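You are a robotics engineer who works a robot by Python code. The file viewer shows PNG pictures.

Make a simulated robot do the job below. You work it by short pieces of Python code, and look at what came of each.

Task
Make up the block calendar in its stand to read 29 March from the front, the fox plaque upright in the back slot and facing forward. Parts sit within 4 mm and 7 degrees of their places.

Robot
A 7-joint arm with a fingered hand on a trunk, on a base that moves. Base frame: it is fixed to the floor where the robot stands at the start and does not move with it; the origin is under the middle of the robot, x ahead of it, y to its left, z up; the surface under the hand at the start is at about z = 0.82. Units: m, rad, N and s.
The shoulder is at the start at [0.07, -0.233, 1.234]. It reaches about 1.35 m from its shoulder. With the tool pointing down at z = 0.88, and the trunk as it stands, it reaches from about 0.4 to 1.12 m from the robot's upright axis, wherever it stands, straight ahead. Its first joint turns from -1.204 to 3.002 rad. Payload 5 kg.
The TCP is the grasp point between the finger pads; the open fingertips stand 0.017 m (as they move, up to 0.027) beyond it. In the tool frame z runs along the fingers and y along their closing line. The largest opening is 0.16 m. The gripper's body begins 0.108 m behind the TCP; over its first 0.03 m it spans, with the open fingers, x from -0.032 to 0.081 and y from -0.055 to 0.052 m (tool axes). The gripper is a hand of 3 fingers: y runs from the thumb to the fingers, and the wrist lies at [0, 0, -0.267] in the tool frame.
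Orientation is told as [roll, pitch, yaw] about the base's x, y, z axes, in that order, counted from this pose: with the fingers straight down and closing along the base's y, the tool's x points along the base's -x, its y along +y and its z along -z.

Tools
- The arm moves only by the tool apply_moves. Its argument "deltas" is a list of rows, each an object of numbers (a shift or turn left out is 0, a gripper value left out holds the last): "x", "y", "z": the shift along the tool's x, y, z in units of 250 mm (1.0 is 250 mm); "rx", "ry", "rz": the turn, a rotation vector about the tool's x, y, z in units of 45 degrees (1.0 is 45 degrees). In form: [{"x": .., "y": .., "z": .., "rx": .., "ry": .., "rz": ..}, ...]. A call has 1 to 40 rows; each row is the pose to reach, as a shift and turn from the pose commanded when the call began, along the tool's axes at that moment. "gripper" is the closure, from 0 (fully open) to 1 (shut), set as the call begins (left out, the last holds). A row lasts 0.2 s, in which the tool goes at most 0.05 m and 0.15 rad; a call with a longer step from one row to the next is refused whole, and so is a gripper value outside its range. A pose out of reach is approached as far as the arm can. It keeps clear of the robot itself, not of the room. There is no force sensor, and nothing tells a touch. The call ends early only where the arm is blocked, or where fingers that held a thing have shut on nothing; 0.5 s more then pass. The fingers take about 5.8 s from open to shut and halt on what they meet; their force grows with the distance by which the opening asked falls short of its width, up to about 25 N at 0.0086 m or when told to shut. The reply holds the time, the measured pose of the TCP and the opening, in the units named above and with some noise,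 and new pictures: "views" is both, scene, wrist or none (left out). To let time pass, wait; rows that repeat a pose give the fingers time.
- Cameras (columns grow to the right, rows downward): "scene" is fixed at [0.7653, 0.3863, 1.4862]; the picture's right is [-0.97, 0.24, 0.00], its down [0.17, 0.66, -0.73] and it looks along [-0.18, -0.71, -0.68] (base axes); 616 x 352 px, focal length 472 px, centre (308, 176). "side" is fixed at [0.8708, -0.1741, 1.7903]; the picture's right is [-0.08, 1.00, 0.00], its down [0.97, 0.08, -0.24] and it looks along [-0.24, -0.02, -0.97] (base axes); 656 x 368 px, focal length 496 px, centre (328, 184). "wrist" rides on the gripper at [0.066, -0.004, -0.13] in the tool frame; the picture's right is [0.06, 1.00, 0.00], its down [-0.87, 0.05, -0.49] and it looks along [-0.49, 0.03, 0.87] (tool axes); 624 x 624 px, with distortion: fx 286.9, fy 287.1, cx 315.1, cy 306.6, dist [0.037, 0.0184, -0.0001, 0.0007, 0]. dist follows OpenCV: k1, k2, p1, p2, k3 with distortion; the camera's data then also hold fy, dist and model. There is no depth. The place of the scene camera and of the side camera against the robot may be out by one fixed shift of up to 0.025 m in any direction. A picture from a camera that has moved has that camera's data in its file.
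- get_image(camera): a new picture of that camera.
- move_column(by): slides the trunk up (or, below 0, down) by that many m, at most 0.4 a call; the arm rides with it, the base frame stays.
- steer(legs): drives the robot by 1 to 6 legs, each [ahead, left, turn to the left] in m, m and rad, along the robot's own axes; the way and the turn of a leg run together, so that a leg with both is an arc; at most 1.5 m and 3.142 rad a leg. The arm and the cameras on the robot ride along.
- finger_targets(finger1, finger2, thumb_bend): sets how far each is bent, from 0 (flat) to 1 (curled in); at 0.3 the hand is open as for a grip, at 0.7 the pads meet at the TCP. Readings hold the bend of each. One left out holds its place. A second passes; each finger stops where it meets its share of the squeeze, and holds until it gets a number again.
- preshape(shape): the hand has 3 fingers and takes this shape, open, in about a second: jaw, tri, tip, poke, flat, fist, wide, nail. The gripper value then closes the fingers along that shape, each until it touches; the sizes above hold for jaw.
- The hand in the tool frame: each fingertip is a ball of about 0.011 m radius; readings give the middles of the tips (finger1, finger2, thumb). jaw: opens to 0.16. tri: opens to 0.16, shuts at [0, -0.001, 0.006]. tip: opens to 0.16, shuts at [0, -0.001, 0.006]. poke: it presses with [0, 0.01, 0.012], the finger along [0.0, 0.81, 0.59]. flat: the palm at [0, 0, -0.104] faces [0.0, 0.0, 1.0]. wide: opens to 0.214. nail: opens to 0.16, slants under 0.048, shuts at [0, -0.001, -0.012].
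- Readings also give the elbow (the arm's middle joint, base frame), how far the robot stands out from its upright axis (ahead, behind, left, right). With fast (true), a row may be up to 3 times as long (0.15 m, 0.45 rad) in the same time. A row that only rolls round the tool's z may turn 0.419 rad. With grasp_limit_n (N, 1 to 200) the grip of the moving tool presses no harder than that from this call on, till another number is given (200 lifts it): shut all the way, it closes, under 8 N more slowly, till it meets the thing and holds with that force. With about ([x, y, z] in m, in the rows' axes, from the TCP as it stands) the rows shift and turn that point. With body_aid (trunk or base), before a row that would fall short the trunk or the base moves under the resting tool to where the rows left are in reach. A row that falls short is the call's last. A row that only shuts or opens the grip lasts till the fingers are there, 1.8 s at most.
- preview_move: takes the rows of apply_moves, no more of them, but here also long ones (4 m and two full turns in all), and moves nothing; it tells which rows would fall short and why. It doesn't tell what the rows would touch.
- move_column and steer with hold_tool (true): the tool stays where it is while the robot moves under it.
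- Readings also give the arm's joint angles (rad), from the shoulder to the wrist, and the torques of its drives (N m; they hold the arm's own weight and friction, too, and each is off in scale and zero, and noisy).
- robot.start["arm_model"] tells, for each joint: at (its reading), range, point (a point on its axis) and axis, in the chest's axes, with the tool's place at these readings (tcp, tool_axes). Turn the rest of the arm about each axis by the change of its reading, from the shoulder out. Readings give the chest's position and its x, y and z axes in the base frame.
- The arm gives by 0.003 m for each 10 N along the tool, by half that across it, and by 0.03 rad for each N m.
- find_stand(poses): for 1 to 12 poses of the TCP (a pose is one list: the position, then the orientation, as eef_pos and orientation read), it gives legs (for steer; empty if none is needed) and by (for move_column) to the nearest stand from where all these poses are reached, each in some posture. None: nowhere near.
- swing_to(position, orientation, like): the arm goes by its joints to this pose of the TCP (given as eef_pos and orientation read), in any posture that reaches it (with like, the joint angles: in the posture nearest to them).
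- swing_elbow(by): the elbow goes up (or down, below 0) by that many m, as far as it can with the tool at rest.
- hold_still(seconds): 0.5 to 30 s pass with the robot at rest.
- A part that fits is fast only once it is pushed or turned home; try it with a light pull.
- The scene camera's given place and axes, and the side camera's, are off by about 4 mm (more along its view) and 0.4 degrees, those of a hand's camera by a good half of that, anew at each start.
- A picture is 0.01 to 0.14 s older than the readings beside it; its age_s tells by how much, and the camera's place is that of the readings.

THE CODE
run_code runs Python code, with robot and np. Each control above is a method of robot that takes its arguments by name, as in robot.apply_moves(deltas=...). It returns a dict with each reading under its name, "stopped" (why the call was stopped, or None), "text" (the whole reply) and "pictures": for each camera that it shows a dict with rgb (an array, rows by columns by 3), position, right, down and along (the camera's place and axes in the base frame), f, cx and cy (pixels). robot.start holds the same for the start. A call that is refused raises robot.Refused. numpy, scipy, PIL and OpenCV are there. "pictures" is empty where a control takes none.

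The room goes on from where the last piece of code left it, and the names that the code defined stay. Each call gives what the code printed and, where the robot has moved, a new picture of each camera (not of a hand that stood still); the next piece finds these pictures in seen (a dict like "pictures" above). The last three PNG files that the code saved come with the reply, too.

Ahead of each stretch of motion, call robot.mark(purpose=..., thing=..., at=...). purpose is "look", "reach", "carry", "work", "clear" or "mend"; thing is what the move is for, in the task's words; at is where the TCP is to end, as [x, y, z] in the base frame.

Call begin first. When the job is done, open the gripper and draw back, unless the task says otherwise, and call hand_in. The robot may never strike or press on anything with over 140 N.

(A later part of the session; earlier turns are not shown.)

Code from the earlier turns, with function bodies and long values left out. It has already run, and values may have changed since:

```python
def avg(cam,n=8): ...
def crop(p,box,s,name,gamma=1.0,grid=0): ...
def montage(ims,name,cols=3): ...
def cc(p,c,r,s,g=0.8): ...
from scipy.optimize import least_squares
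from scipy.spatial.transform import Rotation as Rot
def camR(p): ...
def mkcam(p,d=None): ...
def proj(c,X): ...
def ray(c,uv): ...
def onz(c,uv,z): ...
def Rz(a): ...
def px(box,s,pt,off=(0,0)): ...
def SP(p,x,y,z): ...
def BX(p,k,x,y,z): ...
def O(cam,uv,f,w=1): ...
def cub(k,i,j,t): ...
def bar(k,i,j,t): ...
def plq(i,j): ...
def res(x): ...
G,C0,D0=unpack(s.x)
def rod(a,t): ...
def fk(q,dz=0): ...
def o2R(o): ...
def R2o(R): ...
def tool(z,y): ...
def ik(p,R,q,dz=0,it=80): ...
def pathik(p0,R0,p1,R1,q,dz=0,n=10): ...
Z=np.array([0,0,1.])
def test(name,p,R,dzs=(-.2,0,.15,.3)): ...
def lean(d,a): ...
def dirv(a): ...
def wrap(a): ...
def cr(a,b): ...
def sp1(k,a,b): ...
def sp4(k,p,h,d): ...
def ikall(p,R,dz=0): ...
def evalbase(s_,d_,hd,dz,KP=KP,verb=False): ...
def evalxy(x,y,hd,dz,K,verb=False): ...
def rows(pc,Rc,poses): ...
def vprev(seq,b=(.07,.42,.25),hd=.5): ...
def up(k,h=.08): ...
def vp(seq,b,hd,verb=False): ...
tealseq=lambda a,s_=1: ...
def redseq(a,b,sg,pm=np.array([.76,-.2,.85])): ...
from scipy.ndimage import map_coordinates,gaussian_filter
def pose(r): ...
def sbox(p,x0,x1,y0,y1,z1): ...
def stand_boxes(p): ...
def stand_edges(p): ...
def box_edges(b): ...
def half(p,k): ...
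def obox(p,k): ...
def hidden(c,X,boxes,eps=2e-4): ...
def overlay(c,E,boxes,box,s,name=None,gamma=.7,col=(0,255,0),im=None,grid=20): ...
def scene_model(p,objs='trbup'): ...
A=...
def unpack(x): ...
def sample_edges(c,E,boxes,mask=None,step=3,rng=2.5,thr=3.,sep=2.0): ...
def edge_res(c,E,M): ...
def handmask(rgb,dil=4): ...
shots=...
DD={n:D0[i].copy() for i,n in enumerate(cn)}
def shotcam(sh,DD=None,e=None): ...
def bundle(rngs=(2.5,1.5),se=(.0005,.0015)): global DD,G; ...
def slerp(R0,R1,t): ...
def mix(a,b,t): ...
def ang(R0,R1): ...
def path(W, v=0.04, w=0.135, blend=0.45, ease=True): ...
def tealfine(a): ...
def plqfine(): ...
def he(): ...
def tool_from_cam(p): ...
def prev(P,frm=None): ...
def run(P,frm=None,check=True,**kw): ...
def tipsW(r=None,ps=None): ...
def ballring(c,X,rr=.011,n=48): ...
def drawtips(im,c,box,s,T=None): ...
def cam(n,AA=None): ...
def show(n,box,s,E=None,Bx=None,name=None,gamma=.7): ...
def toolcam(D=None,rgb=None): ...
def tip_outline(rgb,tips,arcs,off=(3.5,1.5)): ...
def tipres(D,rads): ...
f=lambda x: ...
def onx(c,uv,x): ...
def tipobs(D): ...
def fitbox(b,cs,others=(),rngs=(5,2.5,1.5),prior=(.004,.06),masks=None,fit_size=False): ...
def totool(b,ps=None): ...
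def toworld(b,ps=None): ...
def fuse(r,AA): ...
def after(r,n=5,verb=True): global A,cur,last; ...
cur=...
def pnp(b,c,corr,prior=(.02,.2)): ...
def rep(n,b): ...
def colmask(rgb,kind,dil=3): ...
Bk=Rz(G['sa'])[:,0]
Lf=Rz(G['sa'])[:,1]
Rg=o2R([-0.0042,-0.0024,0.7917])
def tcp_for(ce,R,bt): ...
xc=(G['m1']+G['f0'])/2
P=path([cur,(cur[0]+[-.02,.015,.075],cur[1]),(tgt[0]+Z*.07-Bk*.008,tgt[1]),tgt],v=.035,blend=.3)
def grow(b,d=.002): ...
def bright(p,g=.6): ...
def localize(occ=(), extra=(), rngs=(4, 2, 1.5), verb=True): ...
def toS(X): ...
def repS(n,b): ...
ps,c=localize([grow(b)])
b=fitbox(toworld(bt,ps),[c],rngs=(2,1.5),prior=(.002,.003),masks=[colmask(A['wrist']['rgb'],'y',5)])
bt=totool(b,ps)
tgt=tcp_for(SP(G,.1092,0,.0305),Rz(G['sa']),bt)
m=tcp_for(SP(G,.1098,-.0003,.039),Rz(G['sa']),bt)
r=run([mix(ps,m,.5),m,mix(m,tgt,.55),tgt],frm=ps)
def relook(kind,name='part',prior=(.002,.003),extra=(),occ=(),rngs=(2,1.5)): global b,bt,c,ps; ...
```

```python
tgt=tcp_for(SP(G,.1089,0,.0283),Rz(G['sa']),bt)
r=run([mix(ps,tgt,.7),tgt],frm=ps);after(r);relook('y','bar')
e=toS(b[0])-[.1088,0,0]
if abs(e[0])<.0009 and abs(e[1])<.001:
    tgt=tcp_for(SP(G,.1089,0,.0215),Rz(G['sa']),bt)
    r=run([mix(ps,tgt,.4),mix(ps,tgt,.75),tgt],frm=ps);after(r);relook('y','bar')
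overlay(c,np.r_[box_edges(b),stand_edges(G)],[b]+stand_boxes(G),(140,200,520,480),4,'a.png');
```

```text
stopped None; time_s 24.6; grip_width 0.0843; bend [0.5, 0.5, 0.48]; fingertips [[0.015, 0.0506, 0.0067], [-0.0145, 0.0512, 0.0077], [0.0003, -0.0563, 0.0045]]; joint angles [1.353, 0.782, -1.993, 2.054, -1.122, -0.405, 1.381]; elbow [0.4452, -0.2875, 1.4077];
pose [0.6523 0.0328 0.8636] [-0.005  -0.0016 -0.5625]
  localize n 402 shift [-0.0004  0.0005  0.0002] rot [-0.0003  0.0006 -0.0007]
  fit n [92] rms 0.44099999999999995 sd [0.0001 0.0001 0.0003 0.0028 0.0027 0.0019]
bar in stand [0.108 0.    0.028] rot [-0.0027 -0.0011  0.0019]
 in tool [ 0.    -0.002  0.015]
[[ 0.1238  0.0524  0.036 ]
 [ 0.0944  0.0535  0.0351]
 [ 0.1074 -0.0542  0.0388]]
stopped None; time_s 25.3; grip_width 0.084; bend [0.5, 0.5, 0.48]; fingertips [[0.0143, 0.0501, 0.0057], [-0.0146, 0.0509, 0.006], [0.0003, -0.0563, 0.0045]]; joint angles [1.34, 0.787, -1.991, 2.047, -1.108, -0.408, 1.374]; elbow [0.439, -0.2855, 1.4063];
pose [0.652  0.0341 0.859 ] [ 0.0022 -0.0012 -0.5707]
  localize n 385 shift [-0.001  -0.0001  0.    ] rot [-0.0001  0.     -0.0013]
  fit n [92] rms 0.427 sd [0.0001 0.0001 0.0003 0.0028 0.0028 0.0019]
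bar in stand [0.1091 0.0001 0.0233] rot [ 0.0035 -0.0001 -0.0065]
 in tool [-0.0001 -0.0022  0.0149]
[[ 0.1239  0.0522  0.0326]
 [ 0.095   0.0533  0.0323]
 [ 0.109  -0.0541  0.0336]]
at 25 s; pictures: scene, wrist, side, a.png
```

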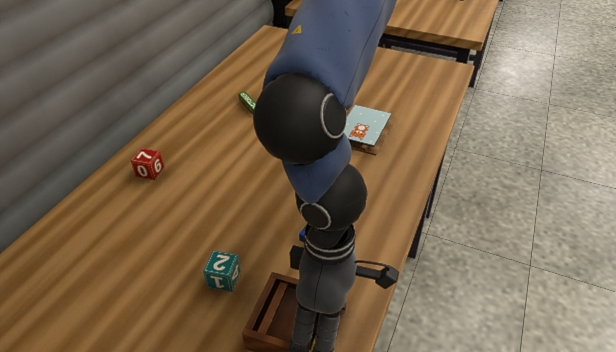

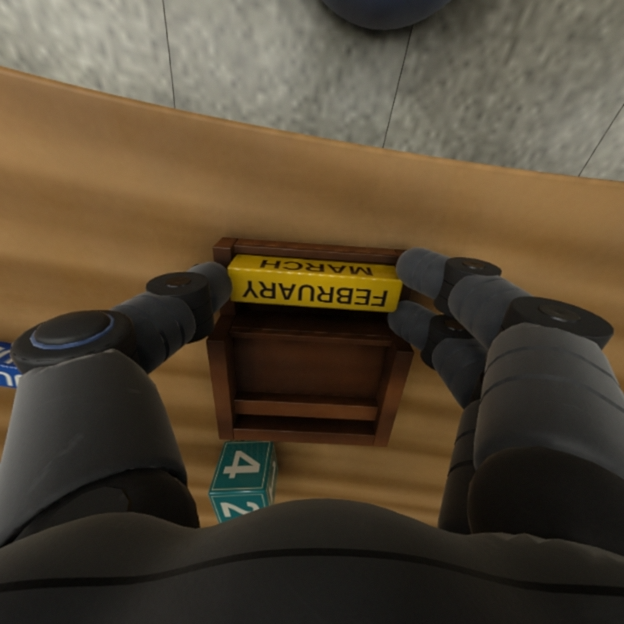

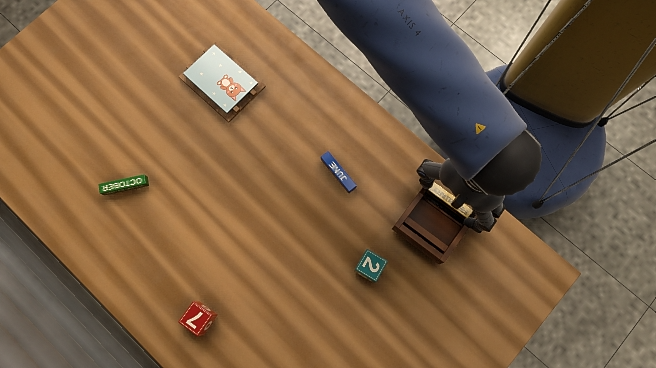

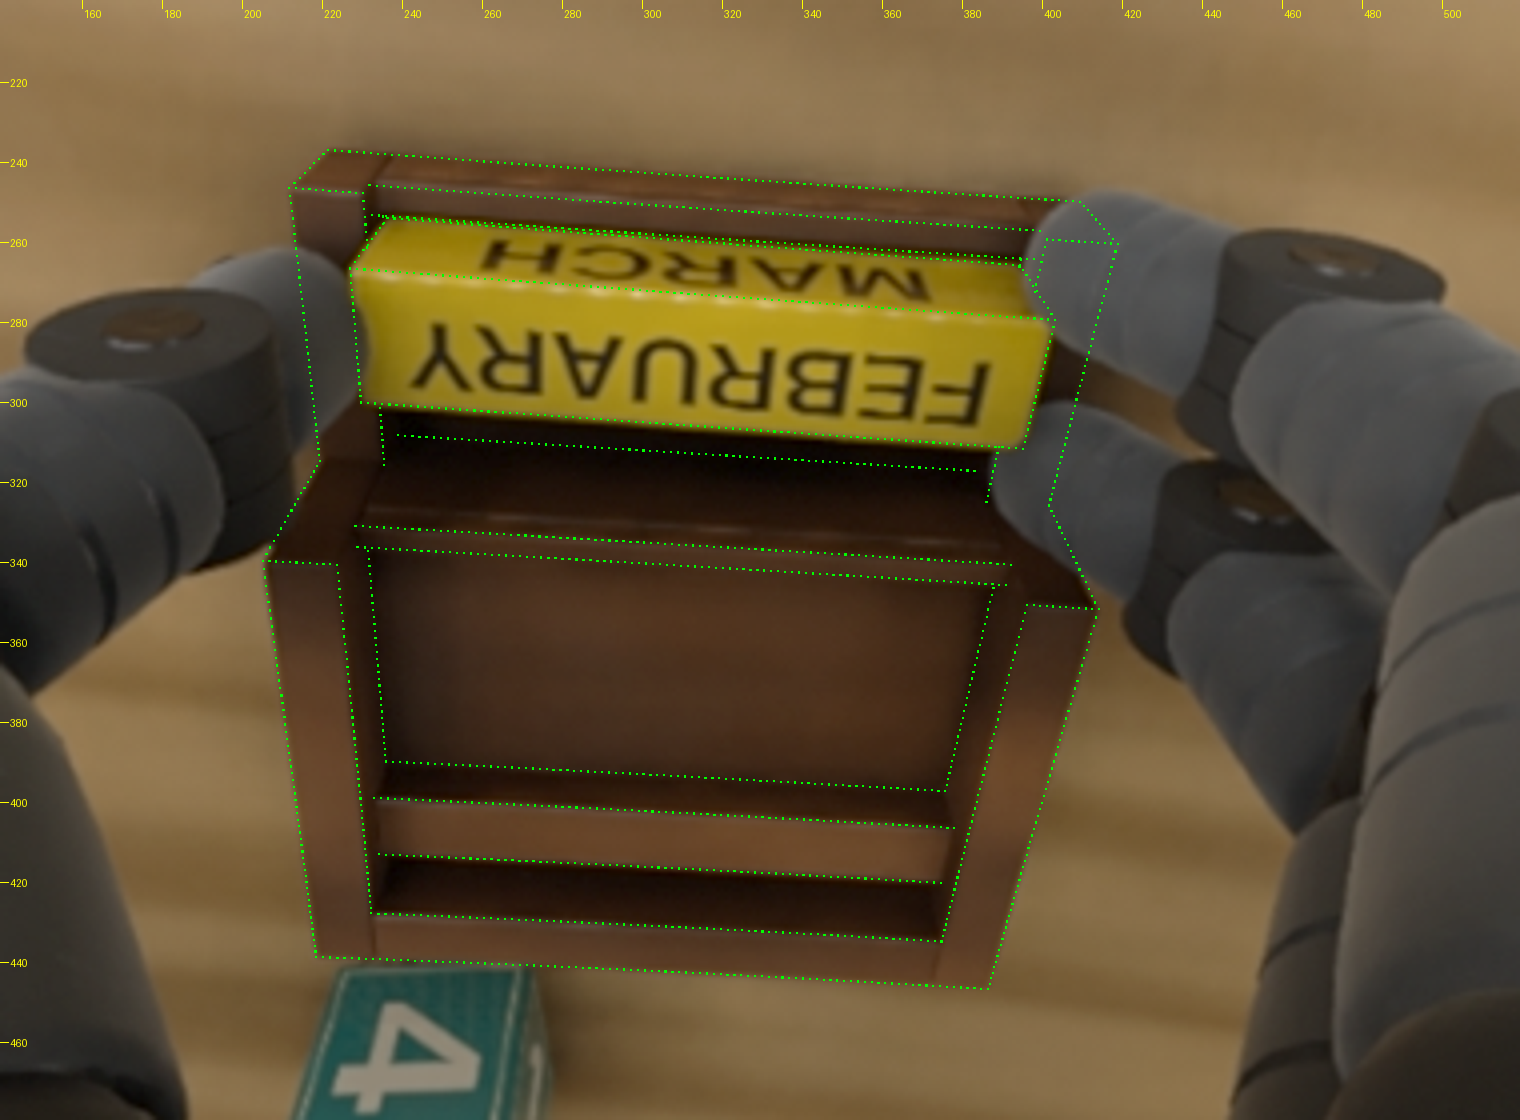

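```python
print(last['joint torques'])
r=run([up(ps,-.0015),up(ps,-.0025)],frm=ps);after(r);relook('y','bar');print(last['joint torques'])
overlay(c,np.r_[box_edges(b),stand_edges(G)],[b]+stand_boxes(G),(180,220,460,360),6,'a.png');
```

```text
[40.71, 4.18, 10.08, 6.95, 0.1, -0.41, -0.15]
stopped None; time_s 26.0; grip_width 0.084; bend [0.5, 0.5, 0.48]; fingertips [[0.0143, 0.0501, 0.0057], [-0.0146, 0.0509, 0.006], [-0.0003, -0.057, 0.0051]]; joint angles [1.337, 0.794, -1.988, 2.047, -1.098, -0.408, 1.363]; elbow [0.435, -0.2887, 1.4032];
pose [0.6511 0.0337 0.8588] [ 0.0114 -0.002  -0.5722]
  localize n 380 shift [ 0.0001  0.0007 -0.0005] rot [-0.0001  0.0009  0.0004]
  fit n [91] rms 0.46199999999999997 sd [0.0001 0.0001 0.0003 0.0028 0.0028 0.002 ]
bar in stand [0.1091 0.0003 0.0226] rot [ 0.0144 -0.0009 -0.0101]
 in tool [-0.     -0.0024  0.0148]
[[ 0.1238  0.0527  0.0324]
 [ 0.0949  0.0536  0.0321]
 [ 0.1085 -0.0543  0.0317]]
[40.25, 3.42, 8.98, 5.22, -0.42, -0.54, -0.29]
at 26 s; pictures: scene, wrist, side, a.png
```

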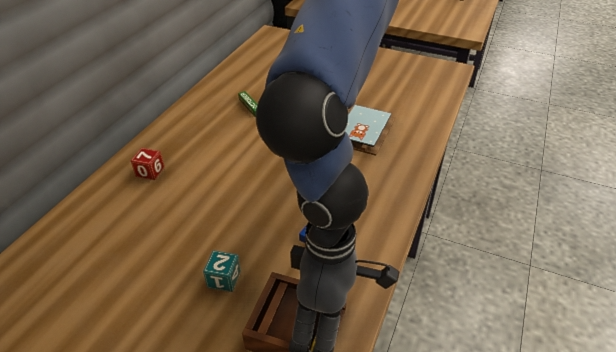

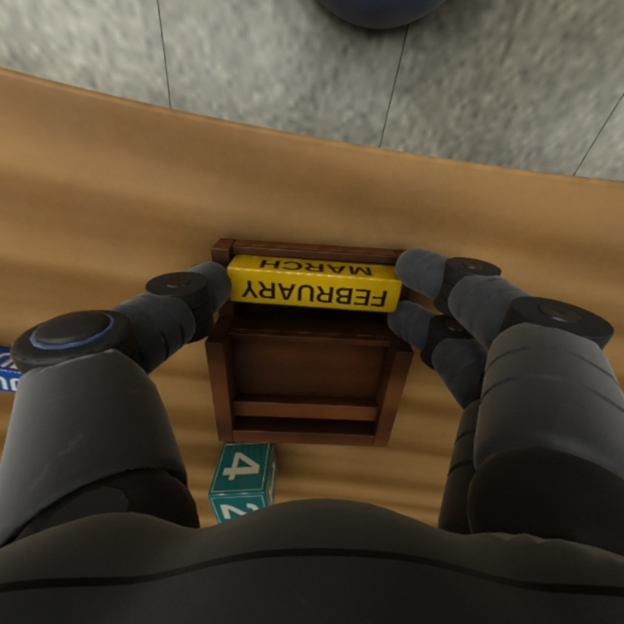

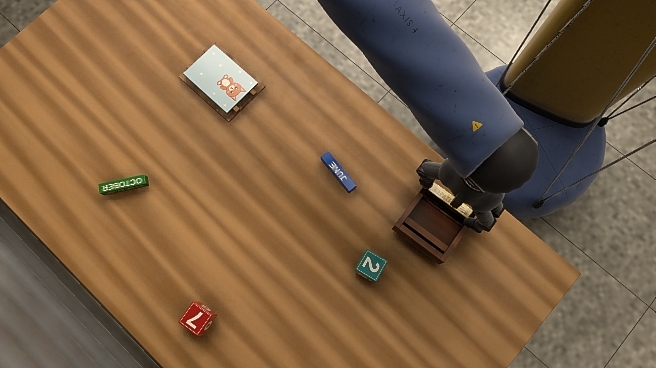

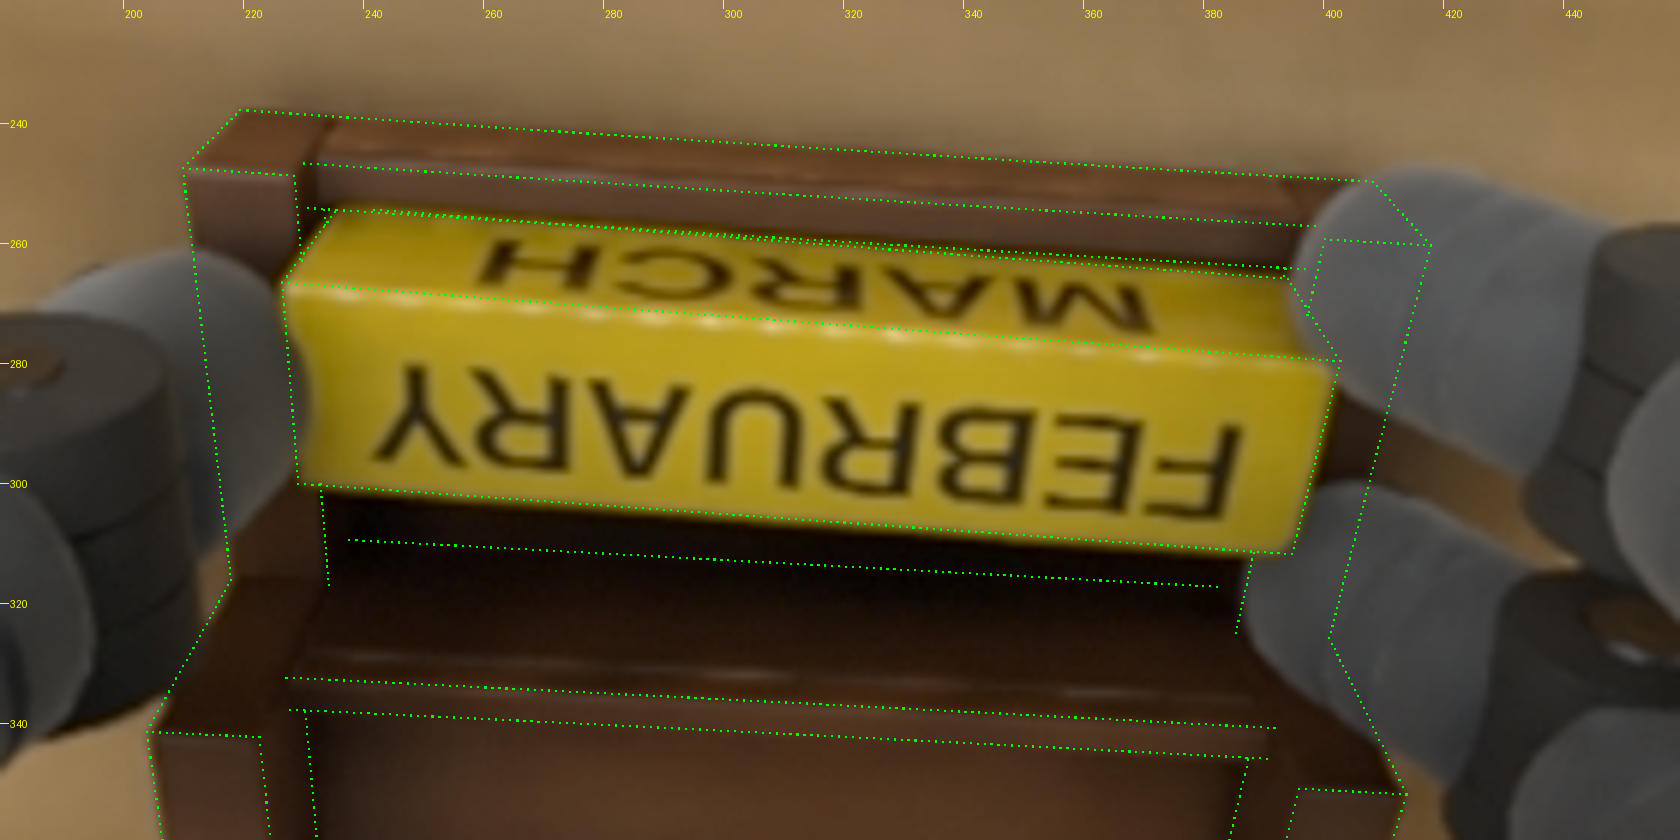

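```python
robot.mark(purpose='clear',thing='March month bar',at=(ps[0]+Z*.03).round(3).tolist())
r=run([up(ps,.0025),up(ps,.003),up(ps,.0035),up(ps,.005),up(ps,.012),up(ps,.024),up(ps,.034)],frm=ps,gripper=.38);after(r)
barS=(SP(G,.1088,0,.0187),Rz(G['sa']),half(G,'b'))
ps,c=localize([grow(barS)])
b=fitbox(barS,[c],others=stand_boxes(G),rngs=(5,2,1.5),prior=(.003,.05),masks=[colmask(A['wrist']['rgb'],'y',5)]);repS('bar',b)
overlay(c,np.r_[box_edges(b),stand_edges(G)],[b]+stand_boxes(G),(190,190,450,330),6,'a.png');
crop(A['wrist'],(190,190,450,330),6,'b.png',.7);
```

```text
stopped None; time_s 28.3; grip_width 0.1002; bend [0.45, 0.45, 0.45]; fingertips [[0.015, 0.0596, 0.0058], [-0.0147, 0.0614, 0.006], [0.0008, -0.0609, 0.0045]]; joint angles [1.375, 0.794, -1.97, 2.087, -1.164, -0.386, 1.419]; elbow [0.4385, -0.2908, 1.4182];
pose [0.652  0.034  0.8886] [-0.006  -0.0009 -0.5696]
  localize n 446 shift [-0.001   0.     -0.0004] rot [0.0003 0.     0.0014]
  fit n [95] rms 0.315 sd [0.0001 0.0001 0.0004 0.0183 0.0132 0.0078]
bar in stand [ 0.1092 -0.0009  0.0212] rot [ 0.0071 -0.0237 -0.0053]
at 28 s; pictures: scene, wrist, side, a.png, b.png
```

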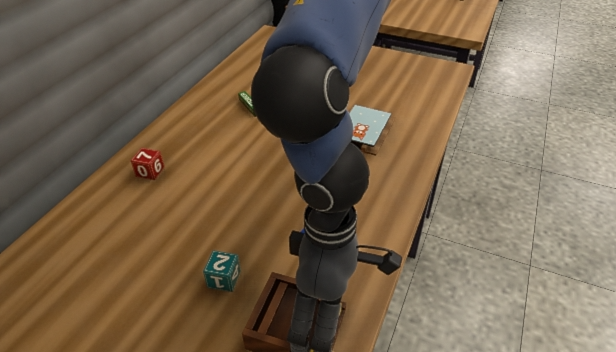

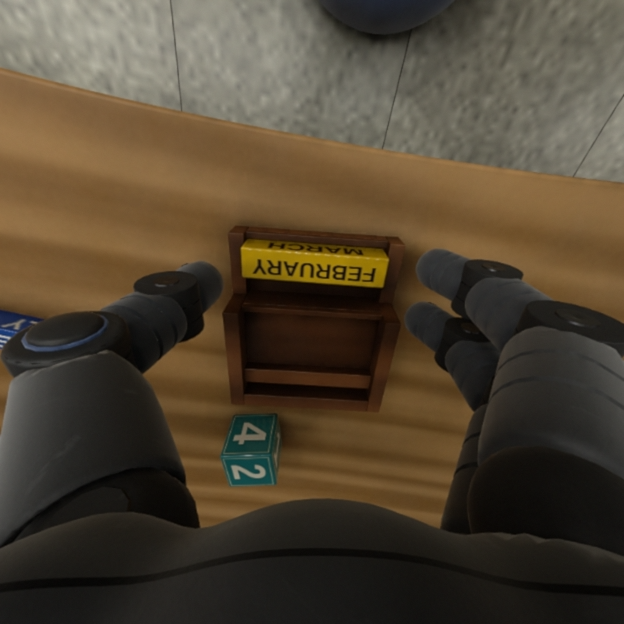

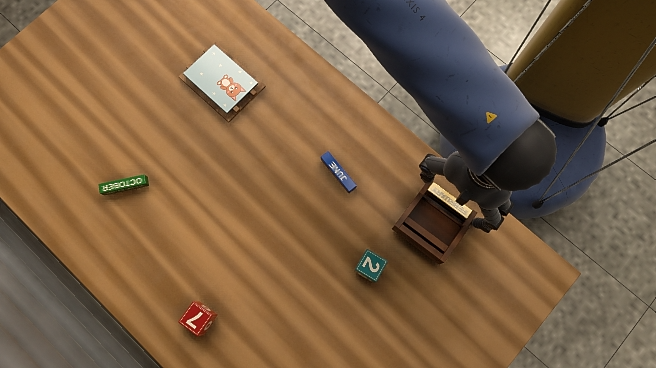

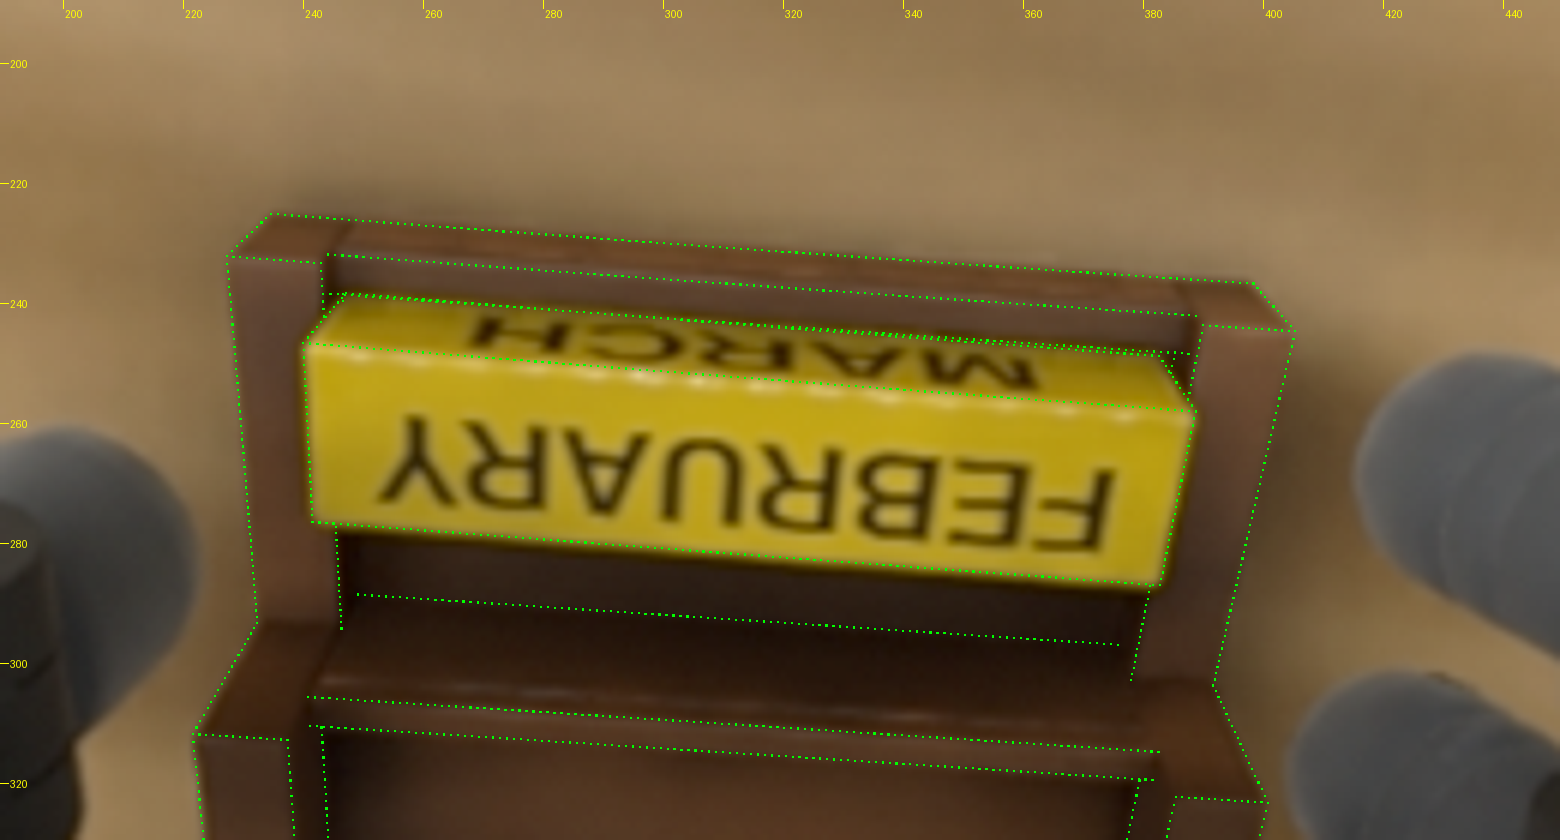

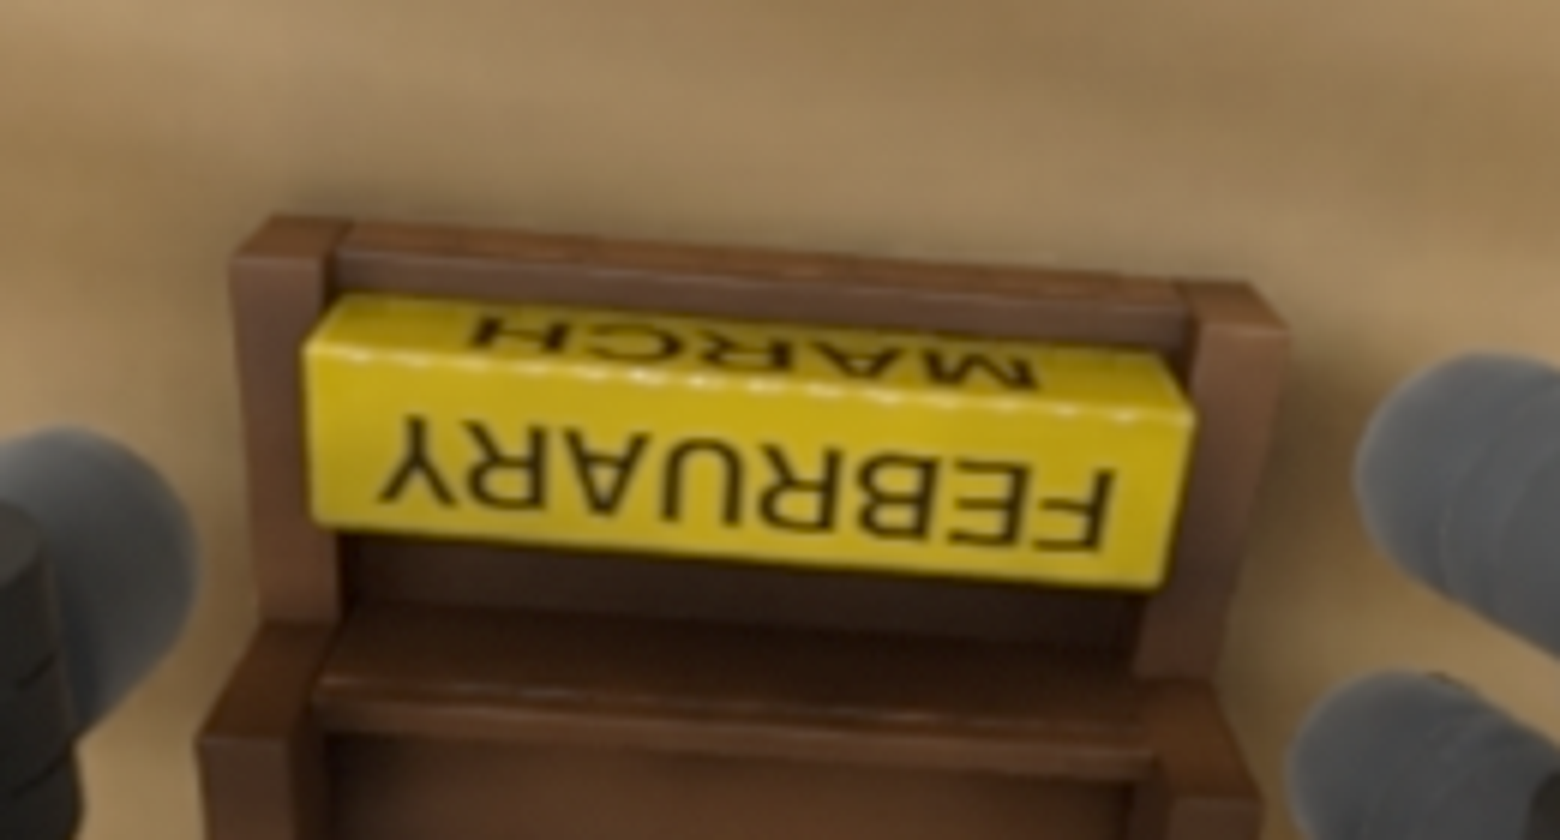

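```python
A6=A;ps6,c6=ps,c;barS=(SP(G,.109,-.0009,.0203),Rz(G['sa']),half(G,'b'))
teal=obox(G,'t');aT=51
def teal_grasp(cb):
    T=cb[1];Rg=tool(lean(T[:,1],aT),-T[:,0]);return (cb[0]+T[:,1]*.0128+Z*.0058-Rg[:,2]*.006,Rg)
g=teal_grasp(teal);pg=(g[0]+Z*.045+teal[1][:,1]*.008,g[1])
robot.mark(purpose='reach',thing='teal day cube (2)',at=g[0].round(3).tolist())
W=[cur,(SP(G,.09,0,.115),slerp(cur[1],g[1],.12)),(SP(G,-.06,-.02,.125),slerp(cur[1],g[1],.85)),pg]
P=path(W);print(len(P));print(toS([p[0] for p in P]))
print(prev(P+[mix(pg,g,.5),g]))
r=run(P,gripper=.61);after(r);print(pg[0],R2o(pg[1]))
b=fitbox(teal,[cam('wrist')],rngs=(4,2,1.5),prior=(.003,np.array([.004,.004,.03])),masks=[colmask(A['wrist']['rgb'],'t',5)]);rep('teal',b);print(teal[0])
show('wrist',(120,130,560,430),3.5,np.r_[box_edges(b),stand_edges(G)],[b]+stand_boxes(G),'a.png');
```

```text
16
[[ 0.1034  0.002   0.0803]
 [ 0.0933  0.0005  0.1029]
 [ 0.0803 -0.0013  0.1136]
 [ 0.0661 -0.0032  0.1166]
 [ 0.0517 -0.0051  0.1176]
 [ 0.0373 -0.007   0.1185]
 [ 0.0228 -0.009   0.1195]
 [ 0.0084 -0.0109  0.1204]
 [-0.006  -0.0128  0.1214]
 [-0.0205 -0.0147  0.1224]
 [-0.0349 -0.0166  0.1232]
 [-0.0489 -0.0184  0.1216]
 [-0.062  -0.0199  0.1144]
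 [-0.0726 -0.0207  0.0974]
 [-0.0791 -0.021   0.083 ]
 [-0.0824 -0.0212  0.0758]]
every row is in reach
stopped None; time_s 32.0; grip_width 0.0626; bend [0.54, 0.54, 0.54]; fingertips [[0.0154, 0.0418, 0.0057], [-0.015, 0.0415, 0.0059], [0.0002, -0.0435, 0.0046]]; joint angles [1.559, 0.035, -2.555, 1.415, -1.468, 0.023, -0.127]; elbow [0.7292, -0.0026, 1.4768];
pose [ 0.7978 -0.0902  0.8953] [0.0005 0.8778 1.1188]
[ 0.7986 -0.0903  0.8966] [-0.      0.8901  1.1176]
  fit n [91] rms 1.036 sd [0.0002 0.0003 0.0004 0.007  0.0094 0.0058]
teal tool [-0.0253 -0.0008  0.0538] world [ 0.7875 -0.1132  0.8415] [ 0.0564  0.0077 -0.4575] size [0.0424 0.0424 0.0424]
[ 0.7875 -0.1132  0.842 ]
at 32 s; pictures: scene, wrist, side, a.png
```

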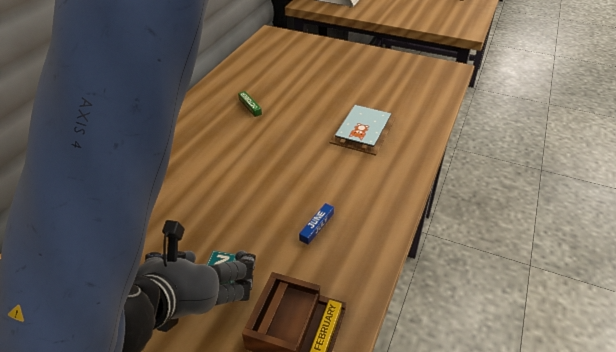

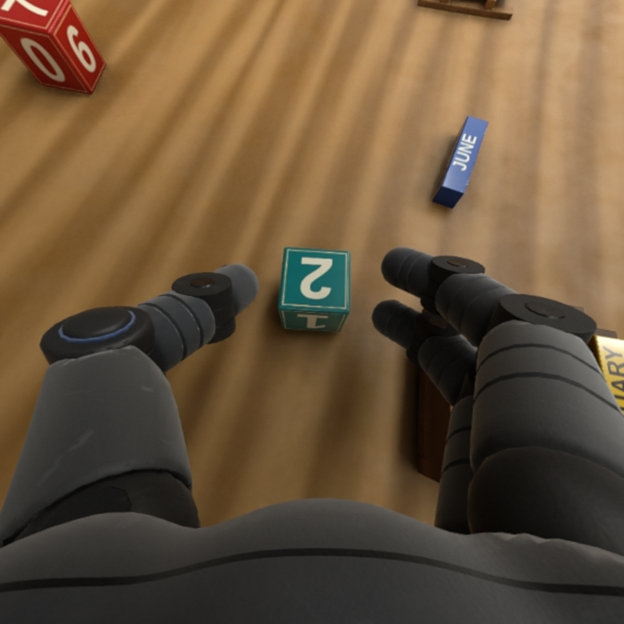

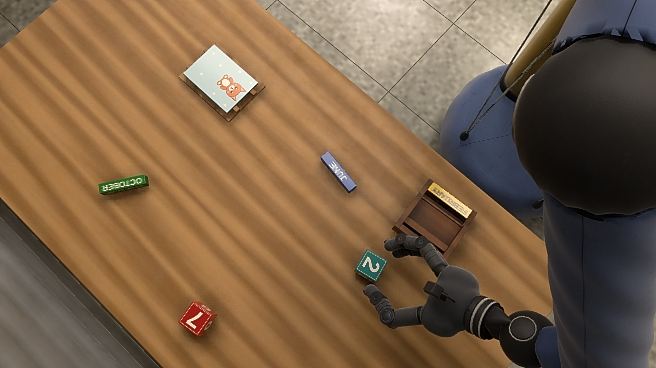

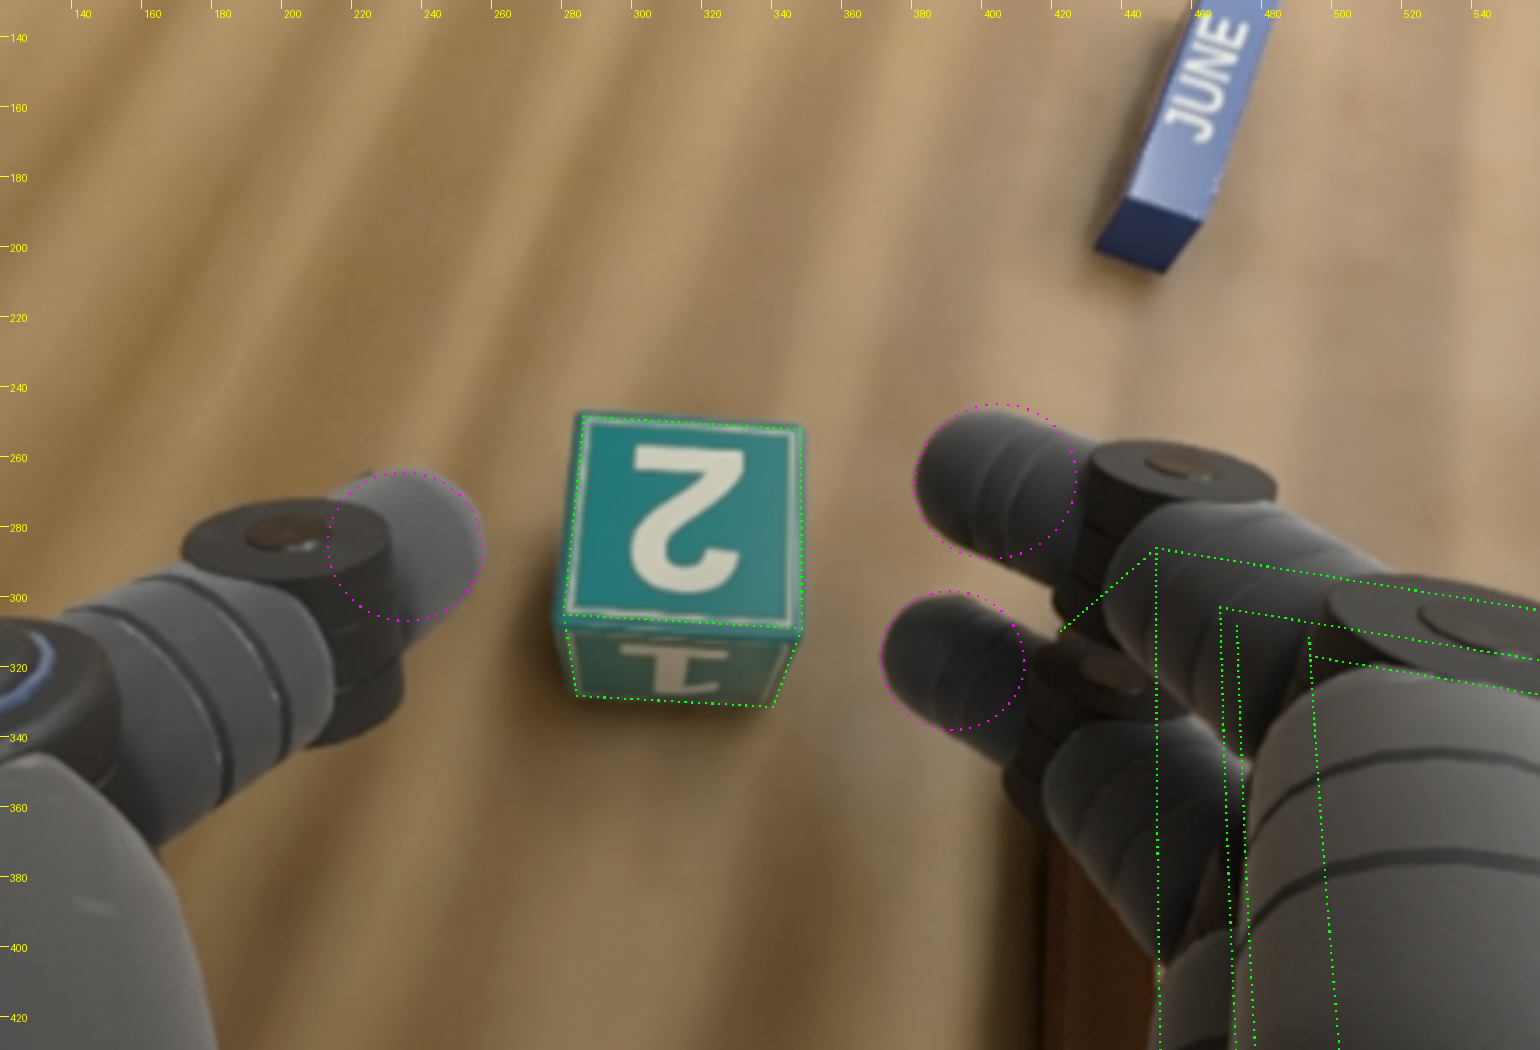

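```python
A7=A;cur7=cur
FE=[];FN=[]
for k in range(3):
    for sg in(-1,1):
        for j in range(2):
            for e_ in(-1,1):
                FE.append([np.insert(([e_,t] if j else [t,e_]),k,0) for t in(-1,1)]);FN.append(np.eye(3)[k]*sg)
FE=np.array(FE,float);FN=np.array(FN);FR=.88
def frame_edges(b,fr=None): return ((FE*(fr or FR)+FN[:,None])*b[2])@b[1].T+b[0]
def sample_ridges(c,b,kind,others=(),rng=3):
    E=frame_edges(b);img=c['rgb'][...,0 if kind=='t' else 1].astype(float);mk=colmask(c['rgb'],kind,4);out=[]
    for i,(p0,p1) in enumerate(E):
        v=c['t']-(p0+p1)/2
        if (b[1]@FN[i])@v/np.linalg.norm(v)<.3: continue
        T=np.linspace(.1,.9,9);X=p0+(p1-p0)*T[:,None];hid=hidden(c,X,list(others));uv=proj(c,X);tg=uv[-1]-uv[0];tg/=np.linalg.norm(tg);N=np.array([-tg[1],tg[0]])
        for t,u,h in zip(T,uv,hid):
            if h or u.min()<5 or u[0]>img.shape[1]-5 or u[1]>img.shape[0]-5 or mk[int(u[1]),int(u[0])]: continue
            ss=np.arange(-rng-2,rng+2.01,.25);pr=0
            for o in(-1,0,1):
                Pp=u+ss[:,None]*N+tg*o-.5;pr=pr+map_coordinates(img,[Pp[:,1],Pp[:,0]],order=1,mode='nearest')/3
            pr=gaussian_filter(pr,1.5);g=pr[7:-7]-(pr[14:]+pr[:-14])/2;g2=pr[7:-7]-np.maximum(pr[14:],pr[:-14]);sg=ss[7:-7]
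            cand=[k for k in range(1,len(g)-1) if g[k]>=g[k-1] and g[k]>g[k+1] and g2[k]>3]
            if not cand: continue
            k=max(cand,key=lambda k:g[k]**.5*np.exp(-.5*(sg[k]/(.5*rng))**2));off=sg[k]+.125*(g[k-1]-g[k+1])/(g[k-1]-2*g[k]+g[k+1])
            out.append((i,t,*(u+N*off),*N,min(1,g[k]/15)))
    return np.array(out)
def fitcube(b,cs,kind,others=(),rngs=(4,2,1.5),prior=(.004,.06),size=False):
    ce,R,hh=b;fr=FR
    for rng in rngs:
        Ms=[sample_ridges(c,(ce,R,hh),kind,others,rng) for c in cs]
        def bx(x): return (ce+x[:3],Rot.from_rotvec(x[3:6]).as_matrix()@R,hh+(x[6] if size else 0))
        def f(x):
            b2=bx(x);E=frame_edges(b2,FR+x[7] if size else FR)
            return np.concatenate([edge_res(c,E,M)/.4 for c,M in zip(cs,Ms) if len(M)]+[(b2[0]-b[0])/prior[0],Rot.from_matrix(b2[1]@b[1].T).as_rotvec()/prior[1]]+([[x[7]/.01,(b2[0][2]-b2[2][2]-G['zt'])/.0005]] if size else []))
        s=least_squares(f,np.zeros(8 if size else 6),x_scale=.002,loss='soft_l1');ce,R,hh=bx(s.x)
    print('  cube n',[len(M) for M in Ms],'rms',(np.sqrt(np.mean(s.fun**2))*.4).round(2),'sd',np.sqrt(np.diag(np.linalg.inv(s.jac.T@s.jac))),s.x[7:] )
    return ce,R,hh
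t0_=(teal[0]+Z*.0008,teal[1],np.full(3,.022))
b=fitcube(t0_,[cam('wrist')],'t',prior=(.003,np.array([.004,.004,.03])),size=True);rep('teal',b)
b2=fitcube(t0_,[c6],'t',prior=(.003,np.array([.004,.004,.03])),size=True);rep('teal',b2)
b3=fitcube(t0_,[cam('wrist'),c6,shotcam(shots[-1])],'t',prior=(.003,np.array([.004,.004,.03])),size=True);rep('teal',b3)
show('wrist',(260,230,370,345),10,np.r_[box_edges(b),frame_edges(b)],[b],'a.png');
c=toolcam();print('DIP',onx(c,(455,263),.027),'PIP',onx(c,(544,311),.029))
for dp in([-.0148,.059,-.064],[-.0148,.053,-.021]): print('knuckle at grasp',toS(g[0]+g[1]@dp))
montage([show('side',(405,170,485,230),10,np.r_[box_edges(barS),stand_edges(G)],[barS]+stand_boxes(G)),show('scene',(295,290,360,352),10,np.r_[box_edges(barS),stand_edges(G)],[barS]+stand_boxes(G))],'b.png',2)
bb=fitbox(barS,[c6,cam('side'),cam('scene')],others=stand_boxes(G),rngs=(2,1.5),prior=(.003,.1),masks=[colmask(A6['wrist']['rgb'],'y',5),None,None]);repS('bar',bb)
show('side',(345,215,500,345),8,None,None,'c.png',.5);
```

```text
cube n [53] rms 0.13 sd [0.0001 0.0002 0.0005 0.0036 0.0033 0.0041 0.0002 0.0082] [-0.0129]
teal tool [-0.0243 -0.0016  0.0523] world [ 0.7883 -0.1131  0.8432] [-0.0005 -0.0002 -0.4612] size [0.0448 0.0448 0.0448]
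  cube n [31] rms 0.13 sd [0.0006 0.0005 0.0005 0.0038 0.0039 0.0067 0.0002 0.0057] [-0.0095]
teal tool [-0.0246  0.0014  0.0523] world [ 0.7858 -0.1116  0.843 ] [-0.0005 -0.0005 -0.4605] size [0.0444 0.0444 0.0444]
  cube n [53, 31, 36] rms 0.33 sd [0.0001 0.0001 0.0001 0.0033 0.0035 0.0036 0.0001 0.0035] [-0.0145]
teal tool [-0.0255 -0.0015  0.0542] world [ 0.788  -0.1137  0.8411] [-0.0005 -0.0024 -0.4655] size [0.0453 0.0453 0.0453]
DIP [ 0.027   0.0548 -0.0164] PIP [ 0.029   0.0608 -0.0591]
knuckle at grasp [-0.0175  0.0221  0.0595]
knuckle at grasp [-0.0276 -0.0103  0.0325]
  fit n [95, 41, 18] rms 0.371 sd [0.0001 0.0001 0.0003 0.0121 0.0096 0.0048]
bar in stand [ 0.1088 -0.0009  0.0203] rot [ 0.0004 -0.0166 -0.0076]
at 32 s; pictures: a.png, b.png, c.png
```

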